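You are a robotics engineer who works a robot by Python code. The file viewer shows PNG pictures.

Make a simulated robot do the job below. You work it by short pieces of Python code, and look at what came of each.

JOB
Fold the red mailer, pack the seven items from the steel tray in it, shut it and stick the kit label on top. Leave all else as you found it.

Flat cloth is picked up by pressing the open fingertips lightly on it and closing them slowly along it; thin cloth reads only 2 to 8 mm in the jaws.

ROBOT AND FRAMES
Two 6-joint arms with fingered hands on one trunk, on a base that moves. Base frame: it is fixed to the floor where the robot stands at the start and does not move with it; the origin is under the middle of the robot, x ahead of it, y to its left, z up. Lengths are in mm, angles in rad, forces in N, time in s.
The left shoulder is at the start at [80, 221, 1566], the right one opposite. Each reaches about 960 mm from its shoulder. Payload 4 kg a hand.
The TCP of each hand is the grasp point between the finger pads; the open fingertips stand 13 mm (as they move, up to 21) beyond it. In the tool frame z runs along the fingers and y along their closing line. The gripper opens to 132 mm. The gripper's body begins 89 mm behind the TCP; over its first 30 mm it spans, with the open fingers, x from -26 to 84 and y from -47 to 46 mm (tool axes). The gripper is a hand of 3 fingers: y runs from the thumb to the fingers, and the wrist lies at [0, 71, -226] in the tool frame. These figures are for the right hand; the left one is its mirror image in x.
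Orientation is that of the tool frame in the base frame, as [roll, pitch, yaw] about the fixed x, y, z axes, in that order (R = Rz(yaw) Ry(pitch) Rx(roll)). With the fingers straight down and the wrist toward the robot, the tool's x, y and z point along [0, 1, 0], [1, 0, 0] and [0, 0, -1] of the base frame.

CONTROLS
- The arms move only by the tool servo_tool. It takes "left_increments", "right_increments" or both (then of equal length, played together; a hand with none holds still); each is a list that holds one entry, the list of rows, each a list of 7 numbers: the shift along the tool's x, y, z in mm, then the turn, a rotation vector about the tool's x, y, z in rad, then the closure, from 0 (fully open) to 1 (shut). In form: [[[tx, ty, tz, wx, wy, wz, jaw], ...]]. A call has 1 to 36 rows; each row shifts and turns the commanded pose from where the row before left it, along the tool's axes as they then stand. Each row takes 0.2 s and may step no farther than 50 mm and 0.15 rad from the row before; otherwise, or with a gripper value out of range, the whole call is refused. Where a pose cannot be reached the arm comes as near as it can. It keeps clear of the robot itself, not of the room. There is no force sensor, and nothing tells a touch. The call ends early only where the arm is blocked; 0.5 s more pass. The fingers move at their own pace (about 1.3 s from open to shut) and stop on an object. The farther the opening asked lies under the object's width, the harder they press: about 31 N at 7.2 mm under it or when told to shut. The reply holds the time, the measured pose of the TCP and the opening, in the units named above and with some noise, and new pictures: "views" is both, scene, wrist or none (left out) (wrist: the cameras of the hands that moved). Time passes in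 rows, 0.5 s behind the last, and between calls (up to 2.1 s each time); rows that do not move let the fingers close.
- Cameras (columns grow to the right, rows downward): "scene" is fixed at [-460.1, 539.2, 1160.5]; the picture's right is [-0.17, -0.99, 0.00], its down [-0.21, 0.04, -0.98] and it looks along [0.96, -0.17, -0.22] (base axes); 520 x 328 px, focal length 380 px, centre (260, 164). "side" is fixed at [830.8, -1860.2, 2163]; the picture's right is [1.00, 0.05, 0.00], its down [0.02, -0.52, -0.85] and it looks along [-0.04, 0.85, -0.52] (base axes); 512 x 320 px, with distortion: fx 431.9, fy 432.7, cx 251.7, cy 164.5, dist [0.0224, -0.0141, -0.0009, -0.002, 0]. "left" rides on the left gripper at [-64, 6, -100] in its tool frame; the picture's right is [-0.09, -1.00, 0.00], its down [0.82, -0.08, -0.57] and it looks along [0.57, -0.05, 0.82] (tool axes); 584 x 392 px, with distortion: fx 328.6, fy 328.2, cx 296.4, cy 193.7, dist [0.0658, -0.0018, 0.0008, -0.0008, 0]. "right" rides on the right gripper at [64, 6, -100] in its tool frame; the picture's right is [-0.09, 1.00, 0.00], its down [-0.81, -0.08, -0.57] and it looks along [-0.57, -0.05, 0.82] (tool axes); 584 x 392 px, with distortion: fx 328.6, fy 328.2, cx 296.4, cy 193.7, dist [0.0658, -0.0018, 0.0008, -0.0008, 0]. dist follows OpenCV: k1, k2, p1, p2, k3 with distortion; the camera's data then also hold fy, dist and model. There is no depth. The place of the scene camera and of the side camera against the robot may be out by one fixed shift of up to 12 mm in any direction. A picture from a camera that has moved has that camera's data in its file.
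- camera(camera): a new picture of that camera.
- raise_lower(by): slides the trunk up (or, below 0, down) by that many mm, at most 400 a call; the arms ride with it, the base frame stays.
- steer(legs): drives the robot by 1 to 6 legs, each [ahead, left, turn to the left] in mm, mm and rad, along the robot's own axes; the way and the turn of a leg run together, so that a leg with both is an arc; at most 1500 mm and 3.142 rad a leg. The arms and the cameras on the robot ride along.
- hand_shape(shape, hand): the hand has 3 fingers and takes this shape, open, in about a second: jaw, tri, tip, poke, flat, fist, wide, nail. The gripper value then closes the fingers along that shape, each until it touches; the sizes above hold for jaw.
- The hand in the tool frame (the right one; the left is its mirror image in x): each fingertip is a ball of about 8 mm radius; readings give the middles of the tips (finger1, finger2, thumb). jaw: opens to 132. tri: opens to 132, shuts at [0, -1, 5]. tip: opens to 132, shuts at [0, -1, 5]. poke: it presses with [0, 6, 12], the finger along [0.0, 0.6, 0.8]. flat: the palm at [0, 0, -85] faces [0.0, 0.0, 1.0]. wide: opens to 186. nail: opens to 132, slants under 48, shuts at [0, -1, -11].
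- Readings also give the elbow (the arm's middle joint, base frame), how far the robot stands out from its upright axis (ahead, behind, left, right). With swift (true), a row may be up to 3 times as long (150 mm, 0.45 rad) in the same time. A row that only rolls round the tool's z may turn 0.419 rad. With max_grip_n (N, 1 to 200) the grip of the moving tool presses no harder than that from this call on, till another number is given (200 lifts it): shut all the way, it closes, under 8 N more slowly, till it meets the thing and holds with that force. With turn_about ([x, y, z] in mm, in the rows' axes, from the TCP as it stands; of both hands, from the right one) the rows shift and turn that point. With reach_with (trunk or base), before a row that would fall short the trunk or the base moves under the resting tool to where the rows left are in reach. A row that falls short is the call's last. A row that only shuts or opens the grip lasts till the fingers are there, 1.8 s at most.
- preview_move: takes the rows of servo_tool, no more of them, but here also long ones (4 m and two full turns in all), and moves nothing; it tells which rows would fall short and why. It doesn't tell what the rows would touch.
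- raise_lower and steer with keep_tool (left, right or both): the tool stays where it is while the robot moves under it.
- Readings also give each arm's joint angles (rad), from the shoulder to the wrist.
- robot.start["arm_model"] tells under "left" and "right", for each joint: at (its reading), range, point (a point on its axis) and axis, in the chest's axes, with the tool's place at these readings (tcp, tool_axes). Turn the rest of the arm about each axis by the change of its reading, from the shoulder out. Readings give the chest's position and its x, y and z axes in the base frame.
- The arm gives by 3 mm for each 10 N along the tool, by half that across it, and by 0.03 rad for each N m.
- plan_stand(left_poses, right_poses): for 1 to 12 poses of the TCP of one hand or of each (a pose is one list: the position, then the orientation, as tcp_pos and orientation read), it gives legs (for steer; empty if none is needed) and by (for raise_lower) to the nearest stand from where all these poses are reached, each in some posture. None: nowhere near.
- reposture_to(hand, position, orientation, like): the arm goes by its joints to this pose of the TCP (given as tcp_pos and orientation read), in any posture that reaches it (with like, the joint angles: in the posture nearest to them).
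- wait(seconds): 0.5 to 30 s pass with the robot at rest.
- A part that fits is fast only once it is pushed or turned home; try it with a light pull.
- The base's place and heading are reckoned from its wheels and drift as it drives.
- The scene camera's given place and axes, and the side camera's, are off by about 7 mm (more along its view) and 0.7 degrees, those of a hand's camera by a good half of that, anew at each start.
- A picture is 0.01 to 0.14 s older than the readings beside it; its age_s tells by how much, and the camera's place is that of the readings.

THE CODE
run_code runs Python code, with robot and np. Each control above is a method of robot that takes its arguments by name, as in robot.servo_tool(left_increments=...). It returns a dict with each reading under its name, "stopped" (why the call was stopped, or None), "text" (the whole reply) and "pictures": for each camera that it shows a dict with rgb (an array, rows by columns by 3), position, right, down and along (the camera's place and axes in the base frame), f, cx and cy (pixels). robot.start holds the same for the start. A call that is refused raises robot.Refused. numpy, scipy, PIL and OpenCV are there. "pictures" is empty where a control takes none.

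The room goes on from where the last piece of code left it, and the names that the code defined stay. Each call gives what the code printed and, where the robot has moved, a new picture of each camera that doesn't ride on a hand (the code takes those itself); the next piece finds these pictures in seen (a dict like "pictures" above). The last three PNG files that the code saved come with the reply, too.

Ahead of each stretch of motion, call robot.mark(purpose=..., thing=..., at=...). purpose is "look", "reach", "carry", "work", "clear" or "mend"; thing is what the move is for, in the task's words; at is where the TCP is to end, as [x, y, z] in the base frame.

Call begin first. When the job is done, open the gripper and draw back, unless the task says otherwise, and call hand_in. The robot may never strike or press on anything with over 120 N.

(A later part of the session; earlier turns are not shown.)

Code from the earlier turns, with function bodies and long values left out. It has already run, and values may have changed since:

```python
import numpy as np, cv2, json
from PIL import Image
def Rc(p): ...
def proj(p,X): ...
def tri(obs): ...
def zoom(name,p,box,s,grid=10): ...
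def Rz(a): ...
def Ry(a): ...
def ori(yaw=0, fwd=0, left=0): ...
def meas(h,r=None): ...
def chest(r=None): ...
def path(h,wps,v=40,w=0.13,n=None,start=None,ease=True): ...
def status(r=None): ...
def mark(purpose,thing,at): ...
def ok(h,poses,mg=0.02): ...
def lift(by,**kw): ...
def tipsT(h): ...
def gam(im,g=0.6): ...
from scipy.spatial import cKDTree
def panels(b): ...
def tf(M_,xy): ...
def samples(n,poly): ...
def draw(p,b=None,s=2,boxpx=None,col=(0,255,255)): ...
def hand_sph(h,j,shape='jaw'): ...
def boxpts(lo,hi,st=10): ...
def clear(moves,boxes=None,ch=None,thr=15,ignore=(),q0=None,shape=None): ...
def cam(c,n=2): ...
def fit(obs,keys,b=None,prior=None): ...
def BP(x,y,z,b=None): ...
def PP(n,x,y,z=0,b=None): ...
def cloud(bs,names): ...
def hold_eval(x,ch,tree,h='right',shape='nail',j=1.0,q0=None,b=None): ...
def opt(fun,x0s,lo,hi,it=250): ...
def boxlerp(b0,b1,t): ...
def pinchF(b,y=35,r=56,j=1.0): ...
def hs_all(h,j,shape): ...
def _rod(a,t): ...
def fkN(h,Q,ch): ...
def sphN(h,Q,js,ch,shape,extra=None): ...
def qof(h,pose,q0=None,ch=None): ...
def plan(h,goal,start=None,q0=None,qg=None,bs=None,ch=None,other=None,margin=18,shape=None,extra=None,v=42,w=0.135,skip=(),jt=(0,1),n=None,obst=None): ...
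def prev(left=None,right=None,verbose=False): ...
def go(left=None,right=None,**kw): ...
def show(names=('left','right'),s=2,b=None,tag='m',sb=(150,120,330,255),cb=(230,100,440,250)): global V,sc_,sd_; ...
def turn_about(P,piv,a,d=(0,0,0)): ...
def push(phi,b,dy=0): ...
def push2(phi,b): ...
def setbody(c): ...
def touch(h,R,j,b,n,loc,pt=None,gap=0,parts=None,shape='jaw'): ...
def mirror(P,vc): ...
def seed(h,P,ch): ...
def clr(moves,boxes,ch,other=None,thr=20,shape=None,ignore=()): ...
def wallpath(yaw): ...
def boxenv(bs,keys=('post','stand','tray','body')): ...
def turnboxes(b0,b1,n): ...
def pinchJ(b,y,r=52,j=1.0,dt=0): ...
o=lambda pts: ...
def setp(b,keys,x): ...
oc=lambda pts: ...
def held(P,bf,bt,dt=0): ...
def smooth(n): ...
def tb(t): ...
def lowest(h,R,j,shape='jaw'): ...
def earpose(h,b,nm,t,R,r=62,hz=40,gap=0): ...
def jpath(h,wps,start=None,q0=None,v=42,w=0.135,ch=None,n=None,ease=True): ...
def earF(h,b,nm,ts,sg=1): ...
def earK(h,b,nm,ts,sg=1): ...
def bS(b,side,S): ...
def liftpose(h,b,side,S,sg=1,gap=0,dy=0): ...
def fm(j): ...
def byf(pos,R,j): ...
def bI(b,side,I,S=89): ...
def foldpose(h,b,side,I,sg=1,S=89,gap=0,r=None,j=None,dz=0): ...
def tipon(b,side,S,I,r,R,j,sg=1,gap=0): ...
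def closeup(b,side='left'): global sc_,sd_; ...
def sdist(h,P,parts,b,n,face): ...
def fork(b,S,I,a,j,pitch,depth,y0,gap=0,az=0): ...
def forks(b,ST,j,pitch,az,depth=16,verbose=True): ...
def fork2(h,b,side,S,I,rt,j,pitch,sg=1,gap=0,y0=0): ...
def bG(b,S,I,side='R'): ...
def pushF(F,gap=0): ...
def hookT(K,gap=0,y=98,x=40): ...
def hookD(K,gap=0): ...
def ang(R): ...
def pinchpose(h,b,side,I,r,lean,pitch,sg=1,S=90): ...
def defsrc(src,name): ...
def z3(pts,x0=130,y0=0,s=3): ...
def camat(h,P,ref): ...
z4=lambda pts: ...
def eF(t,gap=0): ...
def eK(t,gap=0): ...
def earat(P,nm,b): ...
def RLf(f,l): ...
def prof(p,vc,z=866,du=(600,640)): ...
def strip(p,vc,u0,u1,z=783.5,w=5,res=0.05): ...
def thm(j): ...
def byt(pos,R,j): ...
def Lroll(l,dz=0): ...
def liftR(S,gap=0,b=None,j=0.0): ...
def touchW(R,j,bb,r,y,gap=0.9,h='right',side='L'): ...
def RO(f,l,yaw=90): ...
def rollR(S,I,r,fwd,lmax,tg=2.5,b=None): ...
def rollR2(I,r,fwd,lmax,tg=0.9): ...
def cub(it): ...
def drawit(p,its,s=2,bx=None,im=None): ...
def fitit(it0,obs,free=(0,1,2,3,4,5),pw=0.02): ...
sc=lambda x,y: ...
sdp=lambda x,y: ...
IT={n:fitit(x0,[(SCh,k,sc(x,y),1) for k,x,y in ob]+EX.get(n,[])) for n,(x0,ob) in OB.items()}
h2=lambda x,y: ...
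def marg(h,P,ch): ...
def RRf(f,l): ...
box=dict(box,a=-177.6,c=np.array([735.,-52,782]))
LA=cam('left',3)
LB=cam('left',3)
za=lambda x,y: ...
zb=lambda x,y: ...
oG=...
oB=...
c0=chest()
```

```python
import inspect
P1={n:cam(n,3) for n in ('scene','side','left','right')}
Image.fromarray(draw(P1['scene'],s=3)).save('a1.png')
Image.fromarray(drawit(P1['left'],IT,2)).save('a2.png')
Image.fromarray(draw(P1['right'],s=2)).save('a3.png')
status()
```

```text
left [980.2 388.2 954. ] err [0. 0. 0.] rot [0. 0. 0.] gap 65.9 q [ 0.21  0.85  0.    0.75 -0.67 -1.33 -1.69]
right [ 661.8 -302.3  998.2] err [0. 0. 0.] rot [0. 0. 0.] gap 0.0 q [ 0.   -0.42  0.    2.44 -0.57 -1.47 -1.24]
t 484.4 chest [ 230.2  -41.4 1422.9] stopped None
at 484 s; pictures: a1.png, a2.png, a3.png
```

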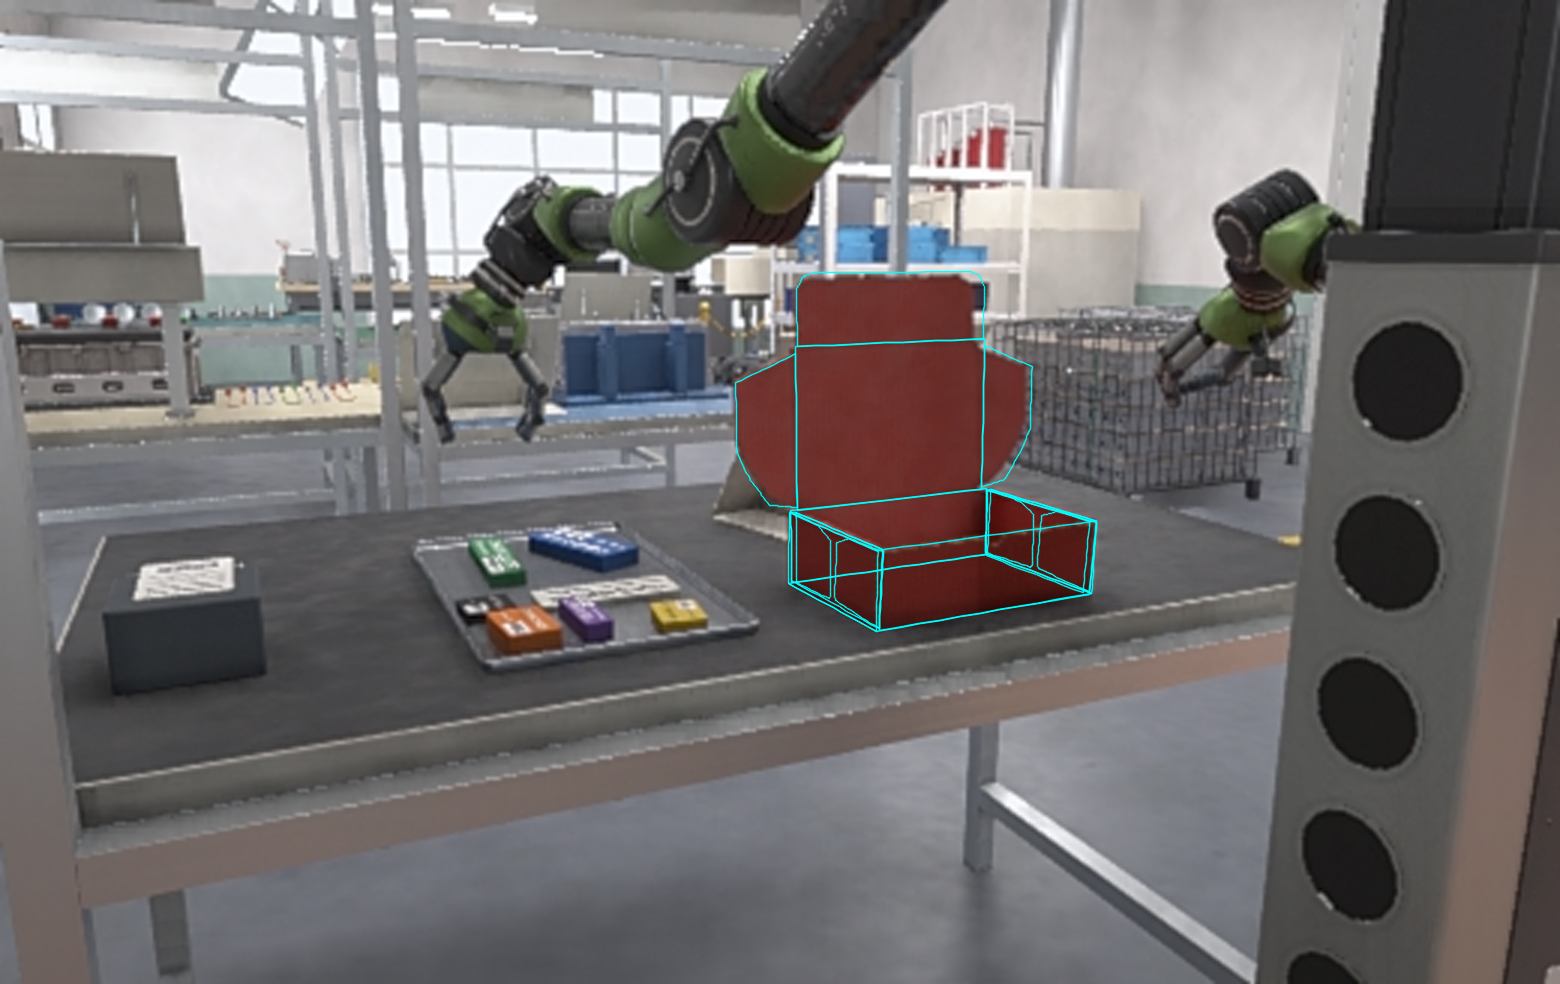

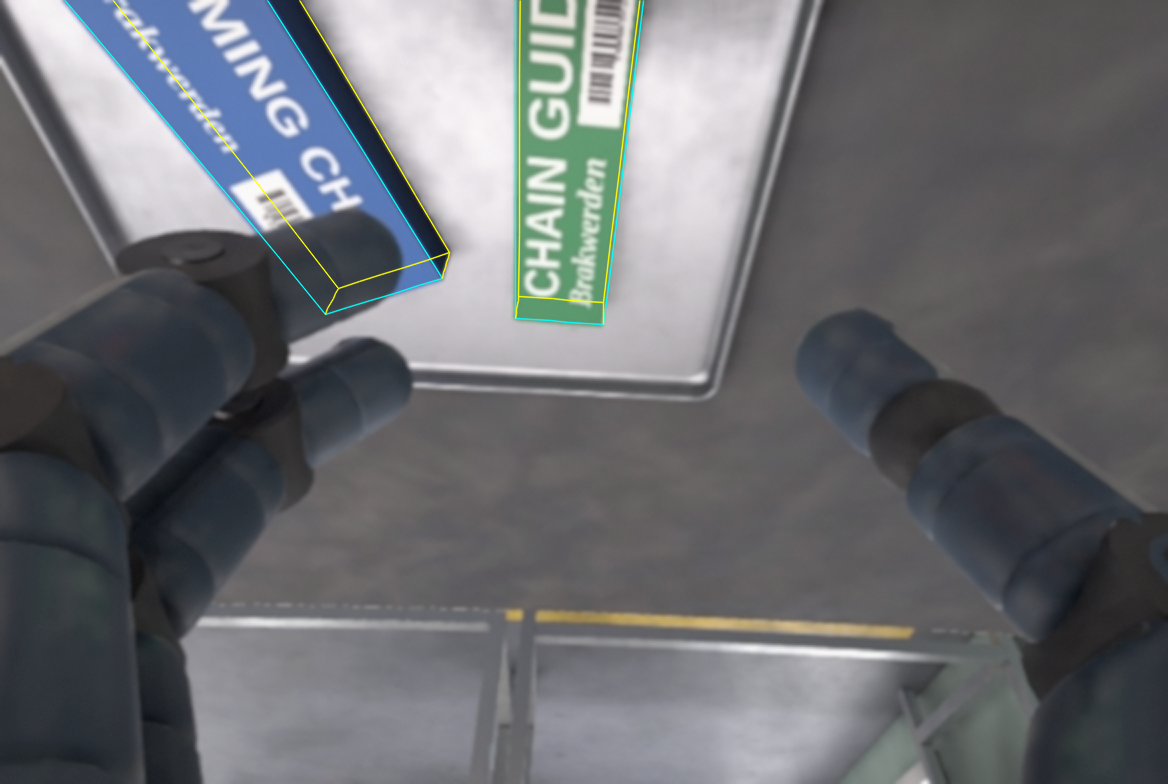

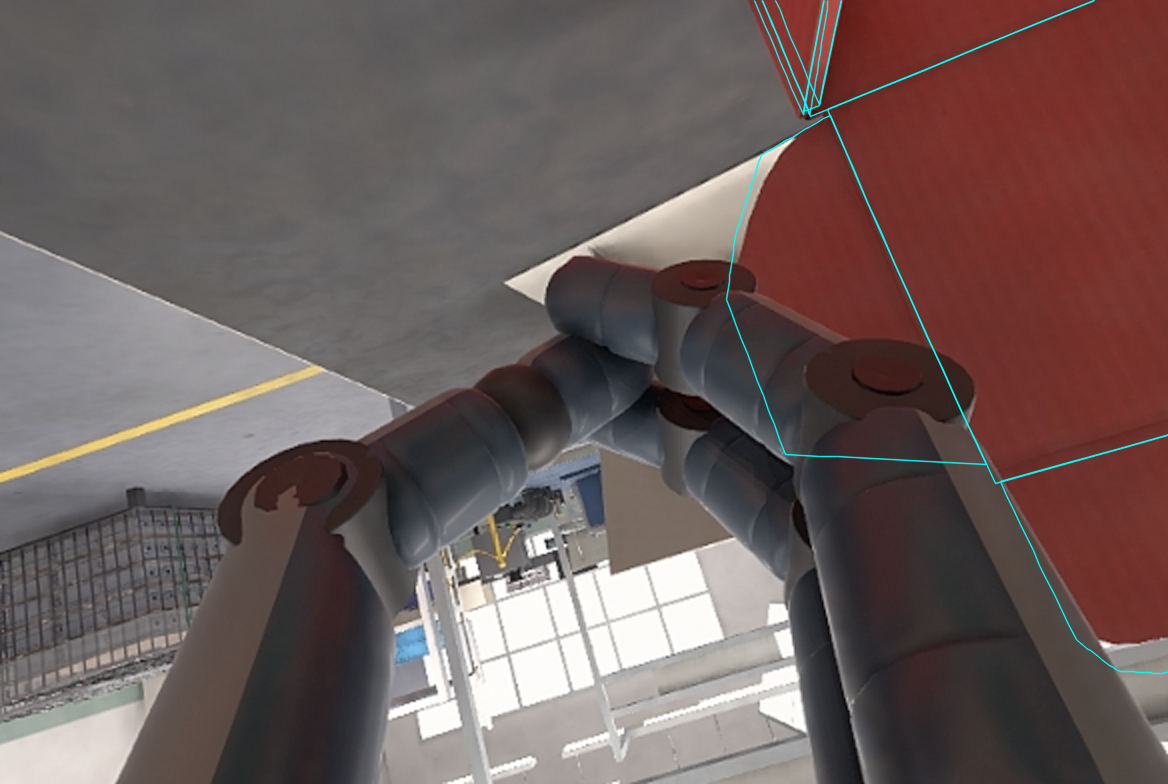

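```python
c0,Rc0=chest()
for zc in (1260,1290,1320,1360,1400,1460):
    ch=(np.array([c0[0],c0[1],zc]),Rc0); out=[]
    for P in ([np.array([995,379,804.]),ori(-92,7,0)],[np.array([725,-4,800.]),ori(-88,7,0)],[np.array([725,-4,900.]),ori(-88,7,0)],[np.array([720,-4,900.]),ori(-88,20,0)],[np.array([720,150,900.]),ori(-88,20,0)],[np.array([725,-100,800.]),ori(-88,7,0)],[np.array([720,-100,900.]),ori(-88,20,0)]):
        e,m,q=marg('left',P,ch); out.append('%.0f/%.2f'%(e,m))
    print(zc,out)
```

```text
1260 ['0/0.48', '60/0.00', '116/0.00', '78/0.00', '22/0.00', '74/0.00', '97/0.00']
1290 ['1/0.18', '41/0.00', '101/0.00', '62/0.00', '4/0.00', '54/0.00', '82/0.00']
1320 ['16/0.41', '22/0.00', '84/0.00', '46/0.00', '0/0.05', '34/0.00', '67/0.00']
1360 ['28/0.55', '0/0.01', '60/0.00', '24/0.00', '0/0.13', '5/0.00', '44/0.00']
1400 ['49/0.46', '0/0.11', '35/0.00', '1/0.00', '0/0.21', '0/0.08', '21/0.00']
1460 ['80/0.44', '0/0.26', '0/0.01', '0/0.12', '0/0.34', '0/0.26', '0/0.06']
at 484 s; pictures: none, as the robot has not moved
```

```python
mark('reach','green item (chain guide)',(993,379,803))
lift(-135)
LC=cam('left',3); Image.fromarray(drawit(LC,IT,2)).save('a2.png')
print(tipsT('left').round(1))
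```

```text
left [980.5 388.2 818.2] err [0. 0. 0.] rot [0. 0. 0.] gap 65.9 q [ 0.21  0.85  0.    0.75 -0.67 -1.33 -1.68]
right [ 660.9 -300.8  863.6] err [0. 0. 0.] rot [0. 0. 0.] gap 0.0 q [ 0.   -0.42  0.    2.44 -0.57 -1.47 -1.23]
t 486.8 chest [ 231.3  -38.6 1290.6] stopped None
[[968.1 346.7 811. ]
 [991.7 347.2 814.5]
 [982.6 429.9 814.8]]
at 487 s; pictures: scene, side, a2.png
```

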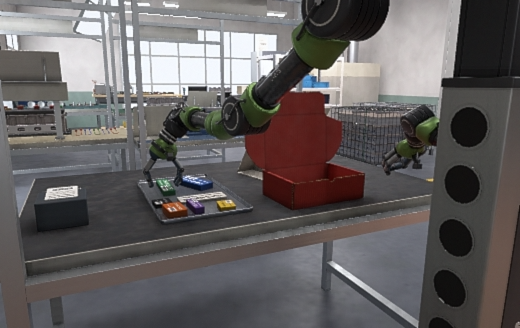

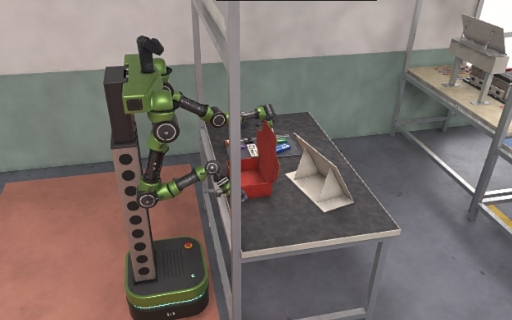

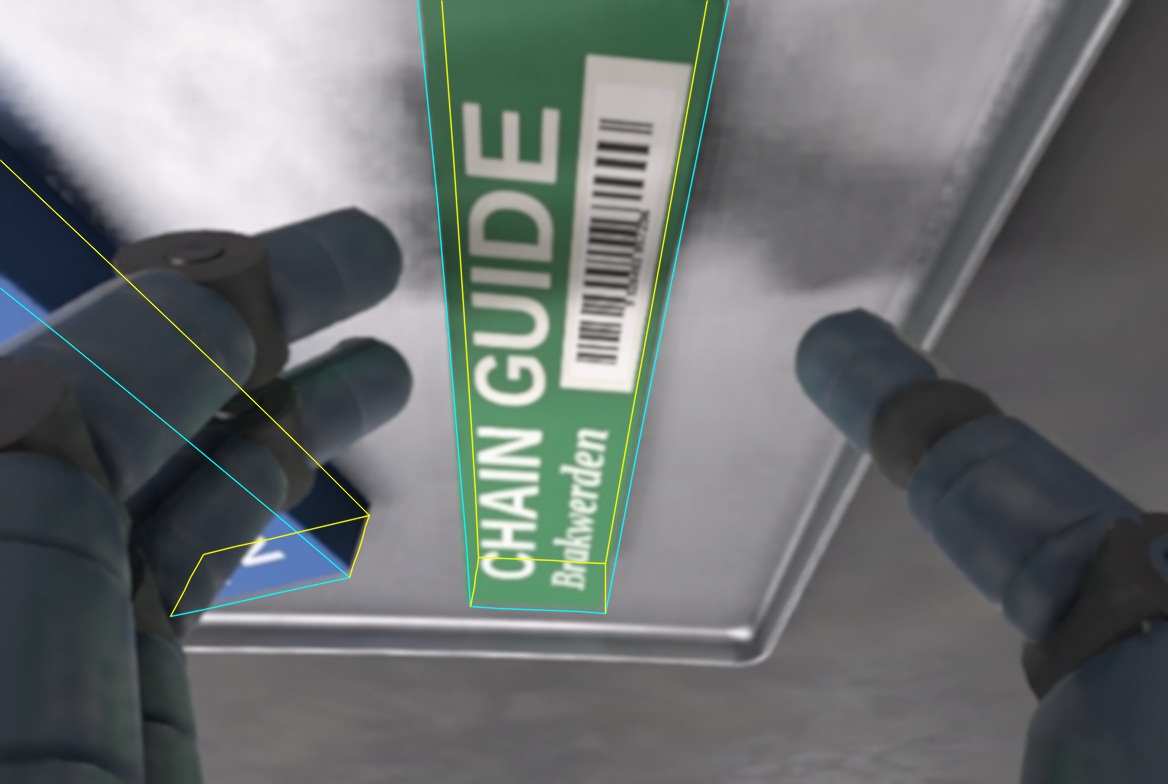

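```python
Pg=[np.array([993,378.8,803.]),ori(-92,6,0),0.6]
Lp=path('left',[Pg],v=10,n=3)
print(prev(Lp))
go(Lp+[[Pg[0],Pg[1],1.0]]*5,max_grip_n=20)
print(tipsT('left').round(1))
LD=cam('left',2); Image.fromarray(drawit(LD,IT,2)).save('a2.png')
```

```text
True
0 [984. 386. 814.] [ 0.2   0.91  0.    0.61 -0.68 -1.28 -1.64] 0 0.0 elb [ 618.  248. 1092.] wr [ 951.  316. 1038.]
1 [990. 381. 807.] [ 0.19  1.01  0.    0.4  -0.71 -1.22 -1.56] 0 0.0 elb [ 636.  248. 1124.] wr [ 962.  311. 1031.]
2 [993. 379. 803.] [ 0.18  1.11  0.    0.18 -0.74 -1.13 -1.48] 2 0.0 elb [ 651.  249. 1158.] wr [ 964.  308. 1028.]
3 [993. 379. 803.] [ 0.18  1.11  0.    0.18 -0.74 -1.13 -1.48] 2 0.0 elb [ 651.  249. 1158.] wr [ 964.  308. 1028.]
4 [993. 379. 803.] [ 0.18  1.11  0.    0.18 -0.74 -1.13 -1.48] 2 0.0 elb [ 651.  249. 1158.] wr [ 964.  308. 1028.]
5 [993. 379. 803.] [ 0.18  1.11  0.    0.18 -0.74 -1.13 -1.48] 2 0.0 elb [ 651.  249. 1158.] wr [ 964.  308. 1028.]
6 [993. 379. 803.] [ 0.18  1.11  0.    0.18 -0.74 -1.13 -1.48] 2 0.0 elb [ 651.  249. 1158.] wr [ 964.  308. 1028.]
7 [993. 379. 803.] [ 0.18  1.11  0.    0.18 -0.74 -1.13 -1.48] 2 0.0 elb [ 651.  249. 1158.] wr [ 964.  308. 1028.]
left 8 rows; ik miss 1.9 limit margin 0.15 max dq 0.22 post axis dist 747 q end [ 0.18  1.11  0.    0.18 -0.74 -1.13 -1.48] elb [ 651.  249. 1158.] wr [ 964.  308. 1028.]
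Traceback (most recent call last):
  File "code220", line 4, in <module>
    go(Lp+[[Pg[0],Pg[1],1.0]]*5,max_grip_n=20)
    ~~^^^^^^^^^^^^^^^^^^^^^^^^^^^^^^^^^^^^^^^^
  File "code54", line 14, in go
    return _go(left=left,right=right,**kw)
  File "code13", line 7, in go
    if not ok(h,D[h]): check(h,D[h],verbose=True); raise Short('plan not ok for '+h)
                                                   ^^^^^^^^^^^^^^^^^^^^^^^^^^^^^^^^^
Short: plan not ok for left
at 487 s; pictures: scene, side
```

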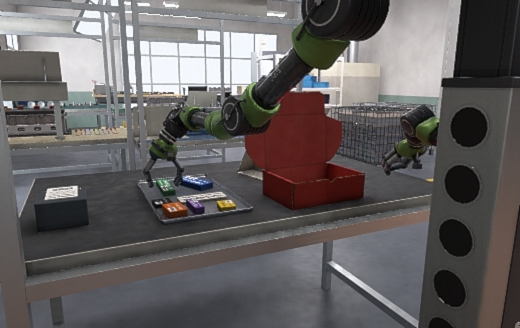

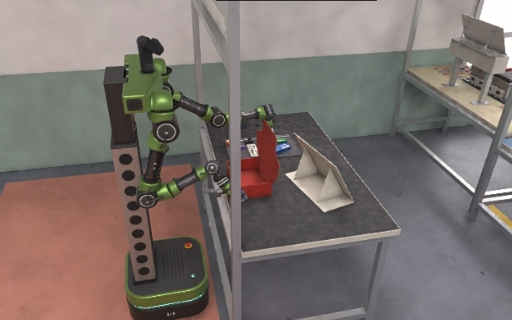

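```python
Pg=[np.array([990,378.9,803.5]),ori(-92,8,0),0.6]
Lp=path('left',[Pg],v=10,n=3)
print(ok('left',Lp))
go(Lp+[[Pg[0],Pg[1],1.0]]*5,max_grip_n=20)
print(tipsT('left').round(1))
LD=cam('left',2); Image.fromarray(drawit(LD,IT,2)).save('a2.png')
```

```text
True
{"left joints allow a turn about the tool's z of": [1.047, -0.175]}
left [989.2 380.1 803.5] err [-0.8  1.2  0. ] rot [-0.2 -0.1 -0.1] gap 36.2 q [ 0.19  0.9   0.    0.6  -0.68 -1.26 -1.62]
right [ 661.3 -301.1  863.9] err [ 0.3 -0.3  0.3] rot [0. 0. 0.] gap 0.0 q [ 0.   -0.43  0.    2.44 -0.57 -1.47 -1.23]
t 489.6 chest [ 231.6  -38.6 1290.6] stopped None
[[ 976.7  354.9  796.2]
 [1001.3  353.4  800.8]
 [ 991.2  405.8  800. ]]
at 490 s; pictures: scene, side, a2.png
```

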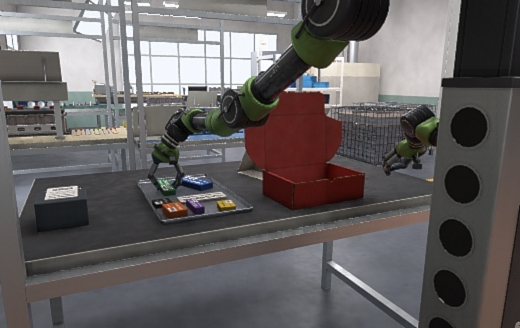

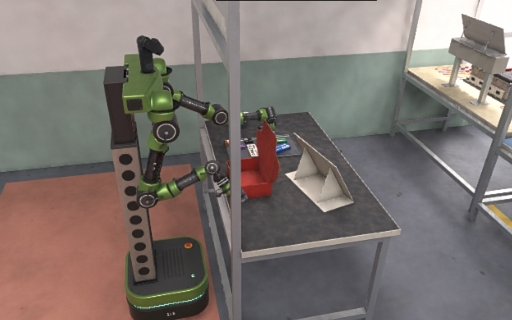

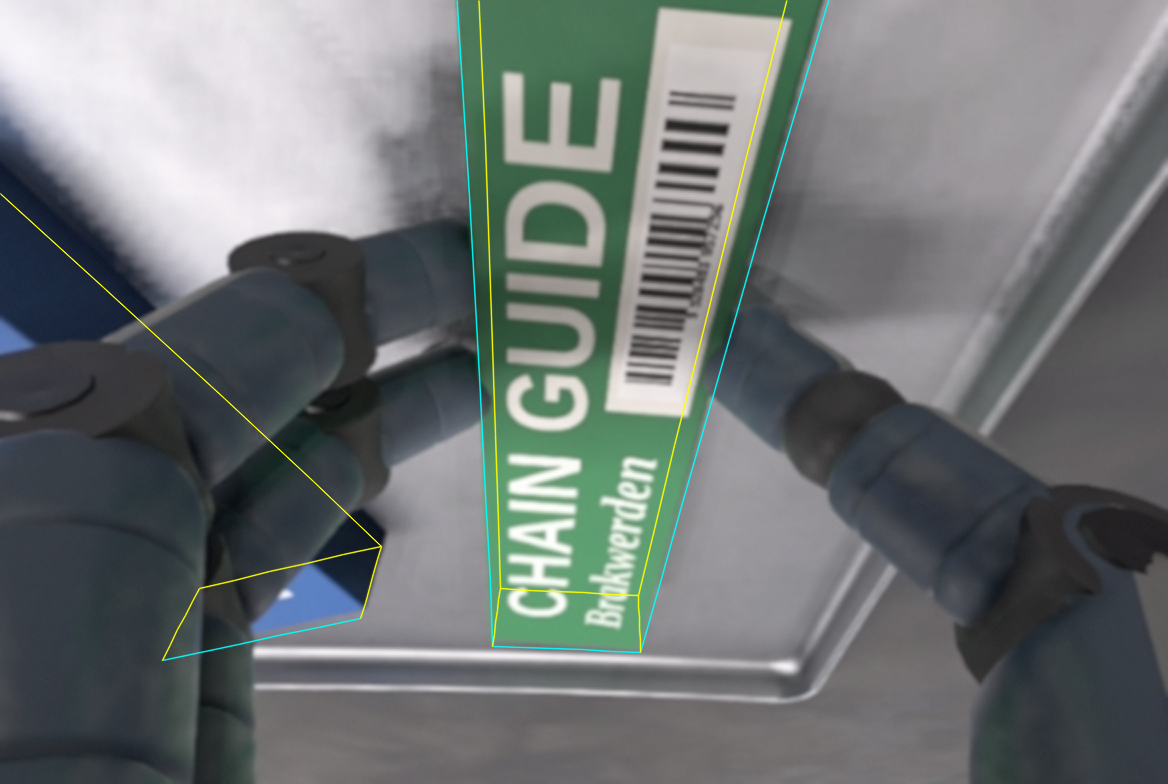

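```python
def held_(name):
    p,R=meas('left'); it=IT[name]
    return dict(c=R.T@(np.array([it[0],it[1],it[6]+it[5]/2])-p),R=R.T@Rz(it[2]),dim=np.array(it[3:6]))
HD=held_('green')
def hcorners(P,H=None):
    H=H or HD; s=np.array([[sx,sy,sz] for sz in (1,-1) for sx,sy in ((-1,1),(-1,-1),(1,-1),(1,1))])*H['dim']/2
    return P[0]+(H['c']+s@H['R'].T)@P[1].T
def drawC(im,p,C,s=2):
    for a,b_ in [(0,1),(1,2),(2,3),(3,0),(0,4),(1,5),(2,6),(3,7),(4,5),(5,6),(6,7),(7,4)]:
        X_=np.linspace(C[a],C[b_],12); c=(X_-p['position'])@Rc(p).T; g=(c[:,2]>15)&(np.linalg.norm(c[:,:2],axis=1)<1.5*c[:,2])
        uv=((proj(p,X_)+.5)*s).astype(int)
        for i in range(11):
            if g[i] and g[i+1]: cv2.line(im,tuple(uv[i].tolist()),tuple(uv[i+1].tolist()),(255,0,255) if b_<4 else (255,255,0),1,cv2.LINE_AA)
    return im
mark('carry','green item (chain guide) into the mailer',(720,-4,800))
lift(170)
LE=cam('left',2); Image.fromarray(drawC(drawit(LE,{'blue':IT['blue']},2),LE,hcorners(meas('left')))).save('a2.png')
```

```text
left [988.7 380.8 972.3] err [0. 0. 0.] rot [0. 0. 0.] gap 36.0 q [ 0.19  0.91  0.    0.6  -0.69 -1.26 -1.62]
right [ 660.7 -301.8 1032.6] err [0. 0. 0.] rot [0. 0. 0.] gap 0.0 q [ 0.   -0.43  0.    2.44 -0.57 -1.47 -1.23]
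t 492.1 chest [ 231.   -37.6 1459.6] stopped None
at 492 s; pictures: scene, side, a2.png
```

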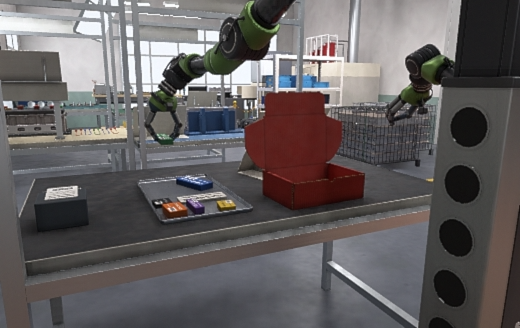

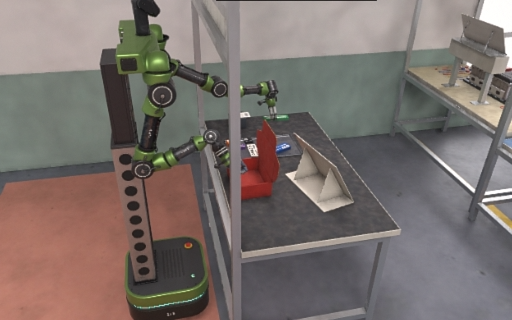

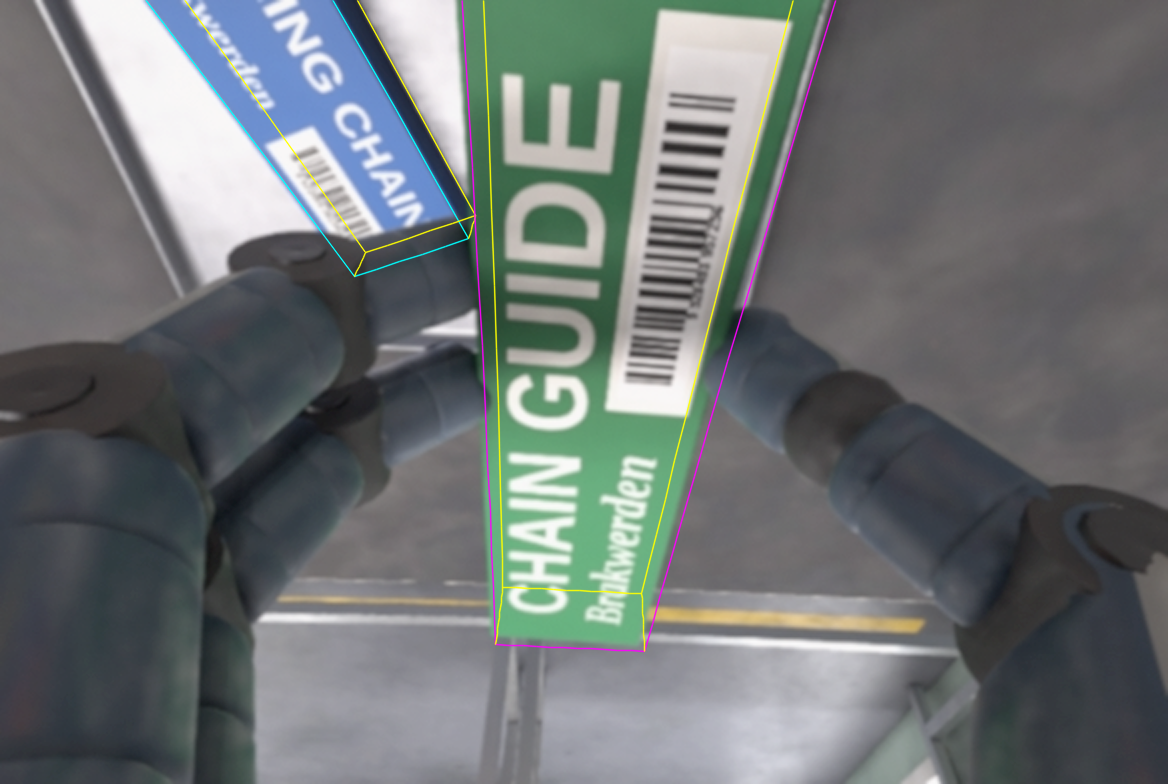

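```python
def slot(du,dv,z,b=None): return BP(-du,-dv,0,b)*[1,1,0]+[0,0,z]
def tcp_for(c,yaw,pitch=0,H=None,j=1.0):
    H=H or HD; Rit=Rz(yaw)@Ry(-pitch); R=Rit@H['R'].T; return [np.array(c,float)-R@H['c'],R,j]
def itemclr(Lp,H=None,b=None):
    H=H or HD; g=np.array([[x,y,z] for x in np.linspace(-.5,.5,17) for y in np.linspace(-.5,.5,7) for z in (-.5,.5)])*H['dim']
    T={k:cKDTree(tf(M_,samples(k,poly))) for k,(M_,poly) in panels(b or box).items()}; best={}
    for i,P in enumerate(Lp):
        X=P[0]+(H['c']+g@H['R'].T)@P[1].T
        for k,t in T.items():
            d=t.query(X)[0].min()
            if d<best.get(k,(1e9,))[0]: best[k]=(round(d),i)
    print('item:',{k:v for k,v in best.items() if v[0]<40})
ya=box['a']+180
Ph=tcp_for(slot(-6,48,905),ya,10)
print(Ph[0].round(1),ang(Ph[1]))
Lp=path('left',[[(800,340,945),ori(-91,14,0)],[(705,215,925),ori(-89,18,0)],[(695,70,920),Ph[1]],Ph],v=45)
print(len(Lp)); itemclr(Lp); clr({'left':Lp},[box],chest(),thr=40); print(prev(Lp),ok('left',Lp))
```

```text
[706.4  -4.1 908.8] [-87.8  18.1   0.8]
14
item: {'F': (22, 13), 'FR': (30, 11), 'L': (23, 13), 'DR': (25, 9), 'SR': (30, 11), 'sR': (30, 11), 'IR': (30, 11)}
r.elbow-body 27@13
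{'left': ('miss 0.0 margin 0.05', [-0.67, 0.12, 0.0, 1.65, -0.77, -1.96, -0.99])}
True True
at 492 s; pictures: scene, side
```

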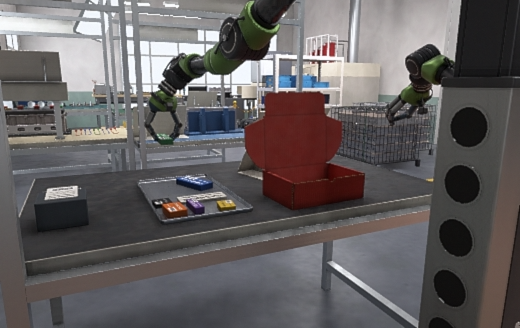

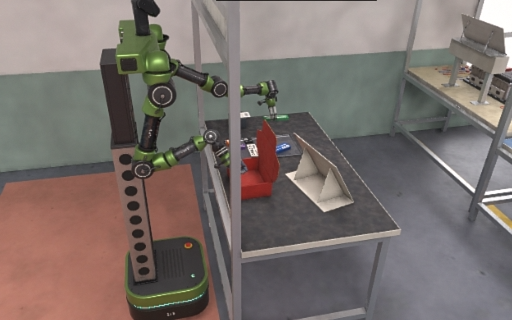

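```python
Lp=path('left',[[(800,350,945),ori(-91,14,0)],[(698,225,925),ori(-89,18,0)],[(690,70,920),Ph[1]],Ph],v=42)
itemclr(Lp); go(Lp)
LF=cam('left',3); Image.fromarray(drawC(draw(LF),LF,hcorners(meas('left')))).save('a2.png')
RF_=cam('right',2); Image.fromarray(drawC(draw(RF_),RF_,hcorners(meas('left')))).save('a3.png')
```

```text
item: {'F': (22, 14), 'FR': (30, 12), 'L': (23, 14), 'DR': (32, 10), 'SR': (31, 12), 'sR': (30, 12), 'IR': (30, 12)}
{"left joints allow a turn about the tool's z of": [1.92, 0.0]}
left [707.2  -6.2 908.1] err [ 0.8 -2.2 -0.7] rot [ 0.4 -0.1  0. ] gap 35.9 q [-0.67  0.11  0.    1.66 -0.78 -1.96 -0.99]
right [ 660.8 -302.2 1033.2] err [ 0.1 -0.4  0.6] rot [ 0.1 -0.2  0.1] gap 0.0 q [ 0.   -0.42  0.    2.44 -0.57 -1.47 -1.24]
t 496.4 chest [ 230.9  -40.6 1459.6] stopped None
at 496 s; pictures: scene, side, a2.png, a3.png
```

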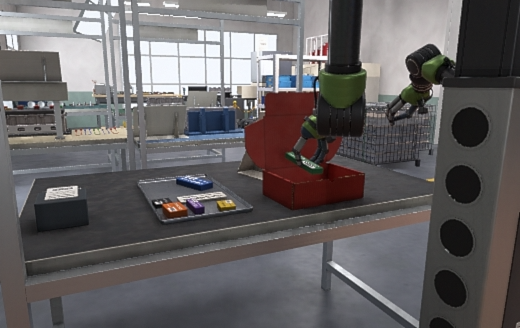

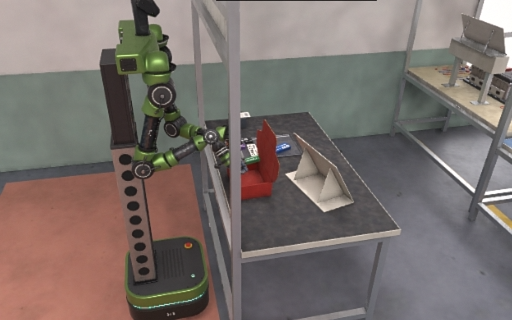

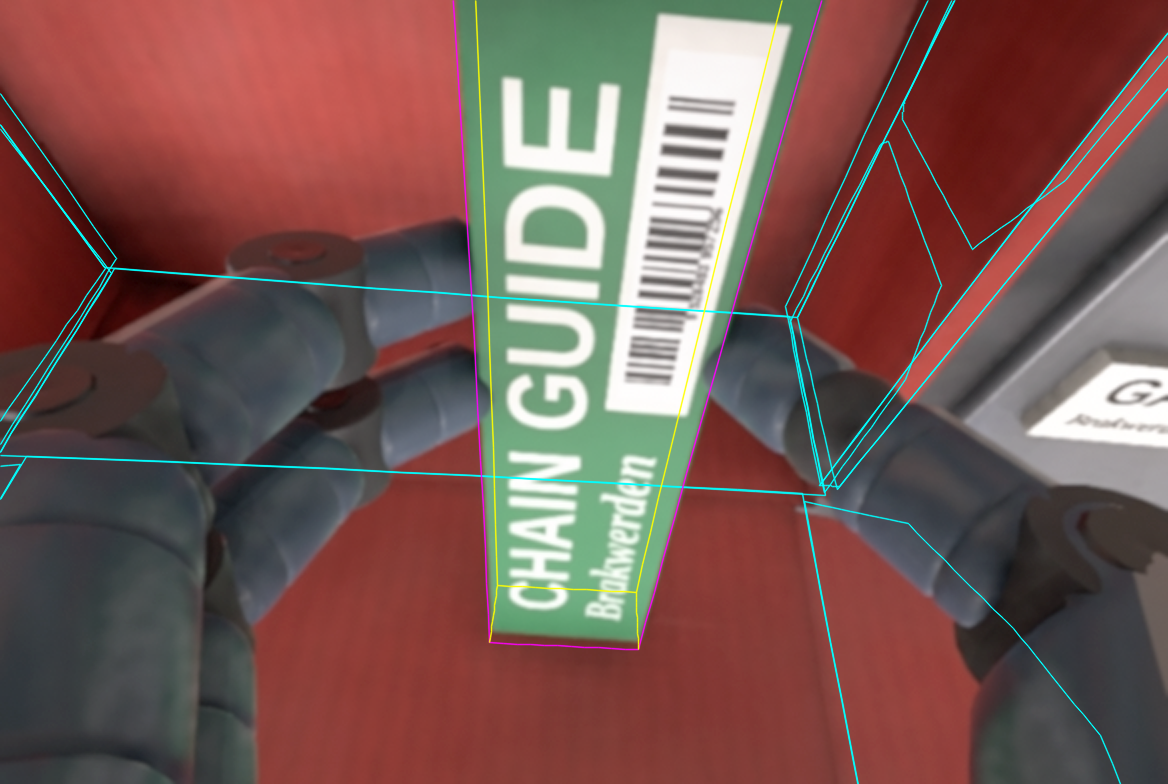

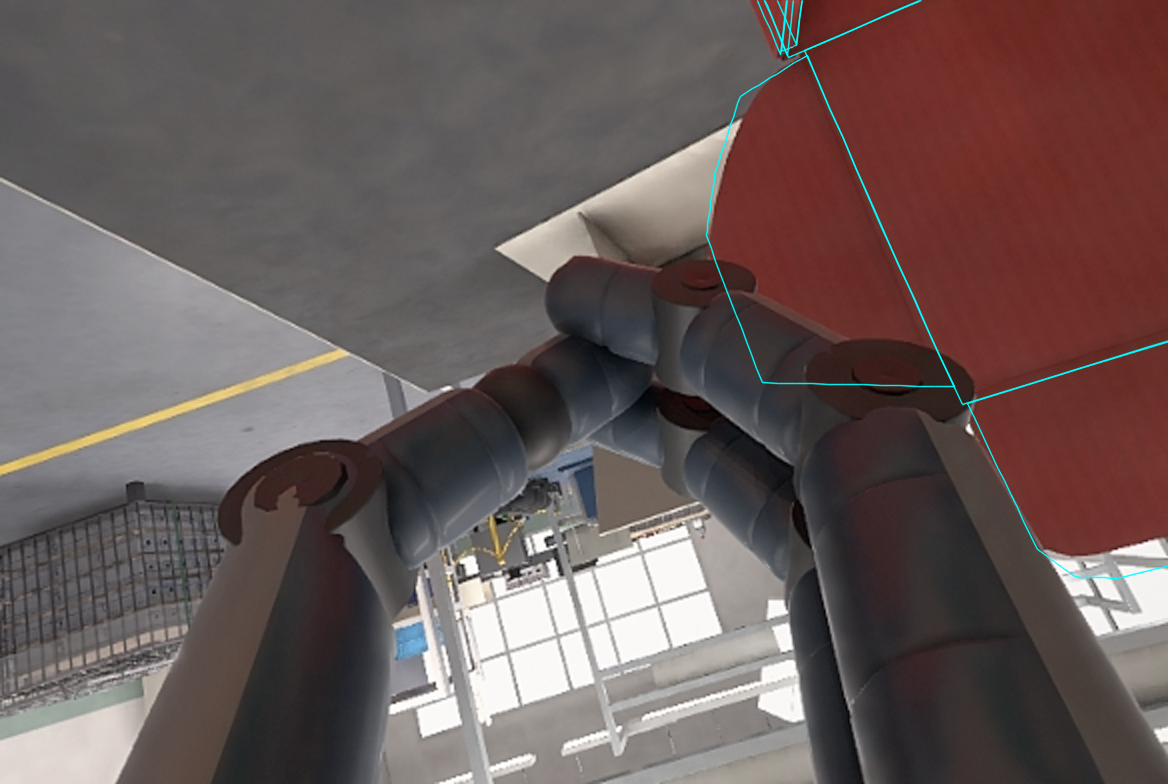

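```python
im=gam(zoom(None,LF,(0,0,584,392),2,0),0.6); Image.fromarray(im).save('a1.png')
Image.fromarray(gam(zoom(None,RF_,(330,0,584,310),4,10),0.6)).save('a2.png')
S1=cam('scene',4); Image.fromarray(gam(zoom(None,S1,(235,80,385,220),8,10),0.6)).save('a3.png')
```

```text
at 496 s; pictures: a1.png, a2.png, a3.png
```

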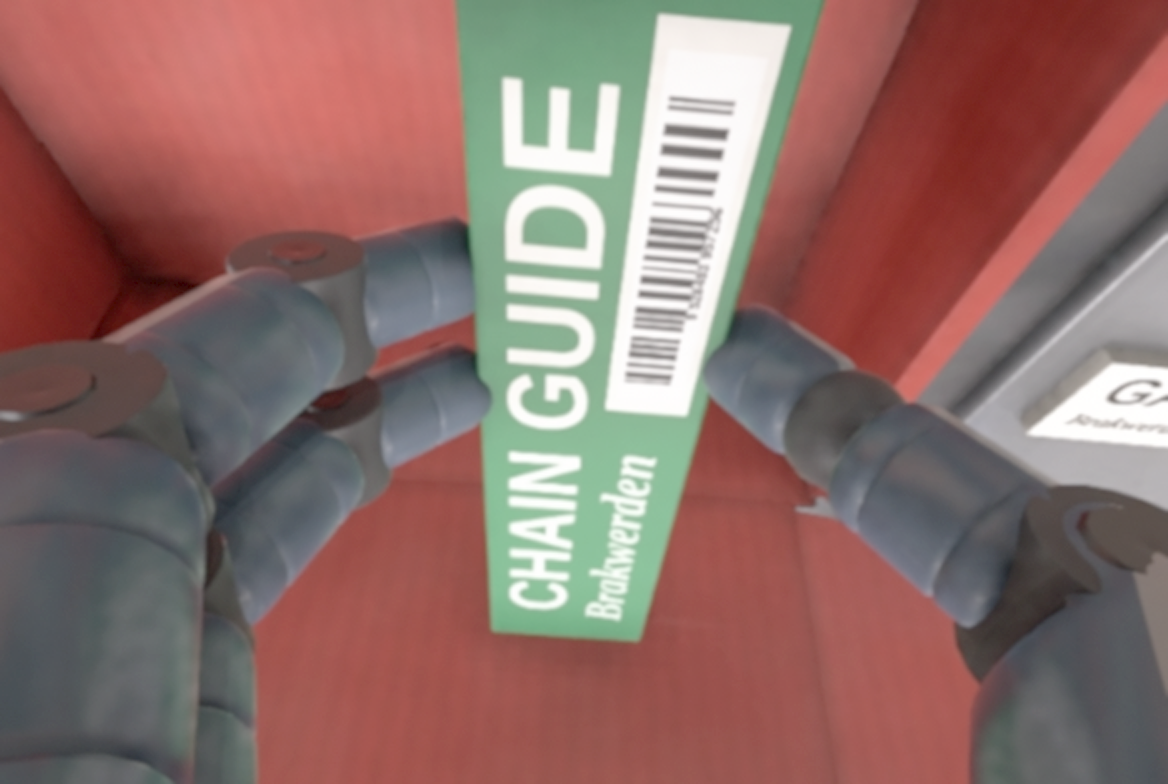

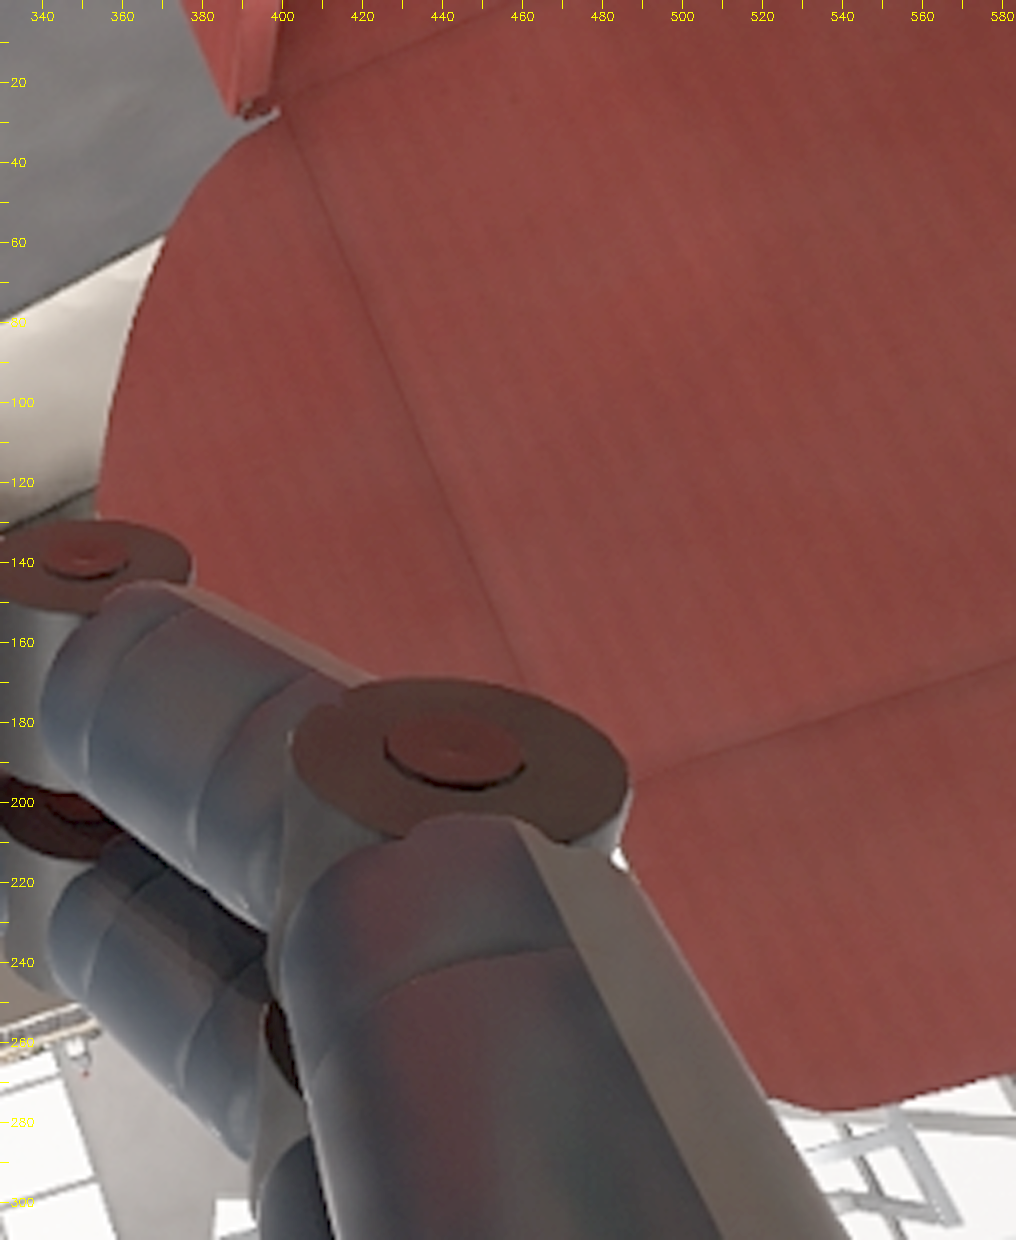

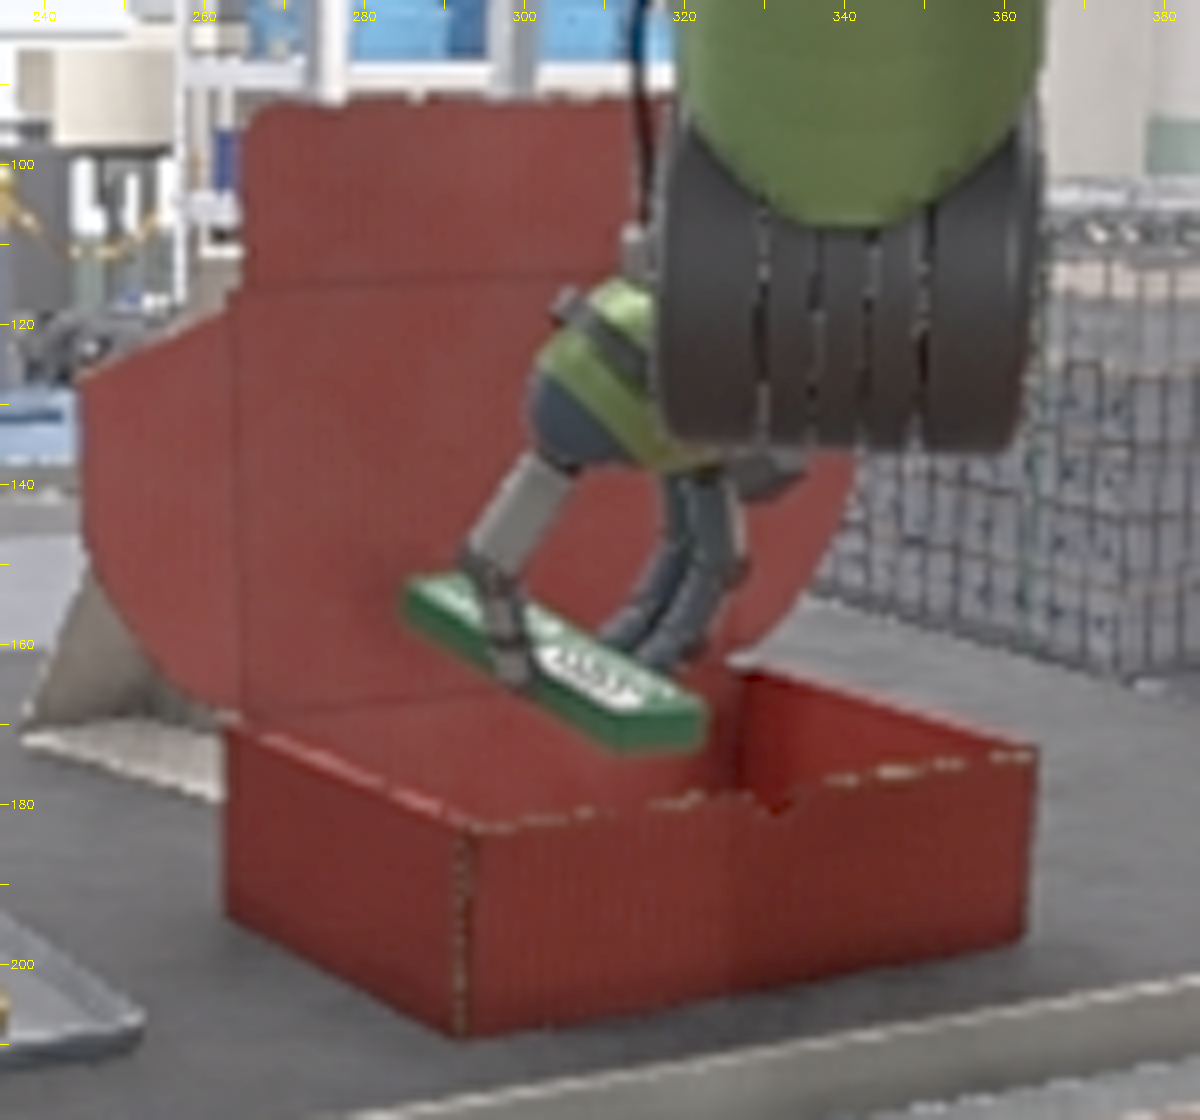

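```python
s4=(4,330,0)
obs=[(LF,2,'base',[(-90.5,131,1.5)],[(128,278)]),
(LF,2,'base',[(-90,131,1.5),(90,131,1.5)],[(0,92),(100,220)]),
(LF,2,'base',[(-90,-131,1.5),(90,-131,1.5)],[(918,0),(825,215)]),
(LF,2,'L',[(0,-100,1.5),(0,100,1.5)],[(400,481),(780,499)]),
(LF,2,'L',[(0,-128,1.5),(100,-128,1.5)],[(803,560),(835,780)]),
(RF_,s4,'L',[(0,-100,1.5),(0,100,1.5)],[(300,92),(480,8)]),
(RF_,s4,'L',[(0,128,1.5),(100,128,1.5)],[(300,160),(525,680)]),
(RF_,s4,'L',[(182,-100,1.5),(182,100,1.5)],[(640,779),(1010,662)])]
bN=fit(obs[:5],['u','v','a'])
bN2=fit(obs,['u','v','a','L'])
Image.fromarray(draw(LF,bN2)).save('a1.png'); Image.fromarray(draw(S1,bN2,8,(235,80,385,220))).save('a3.png')
```

```text
{'u': 816.3, 'v': 17.7, 'a': -130.8} rms px 72.01
{'u': 887.7, 'v': -69.8, 'a': -185.0, 'L': 72.9} rms px 52.58
at 496 s; pictures: a1.png, a3.png
```

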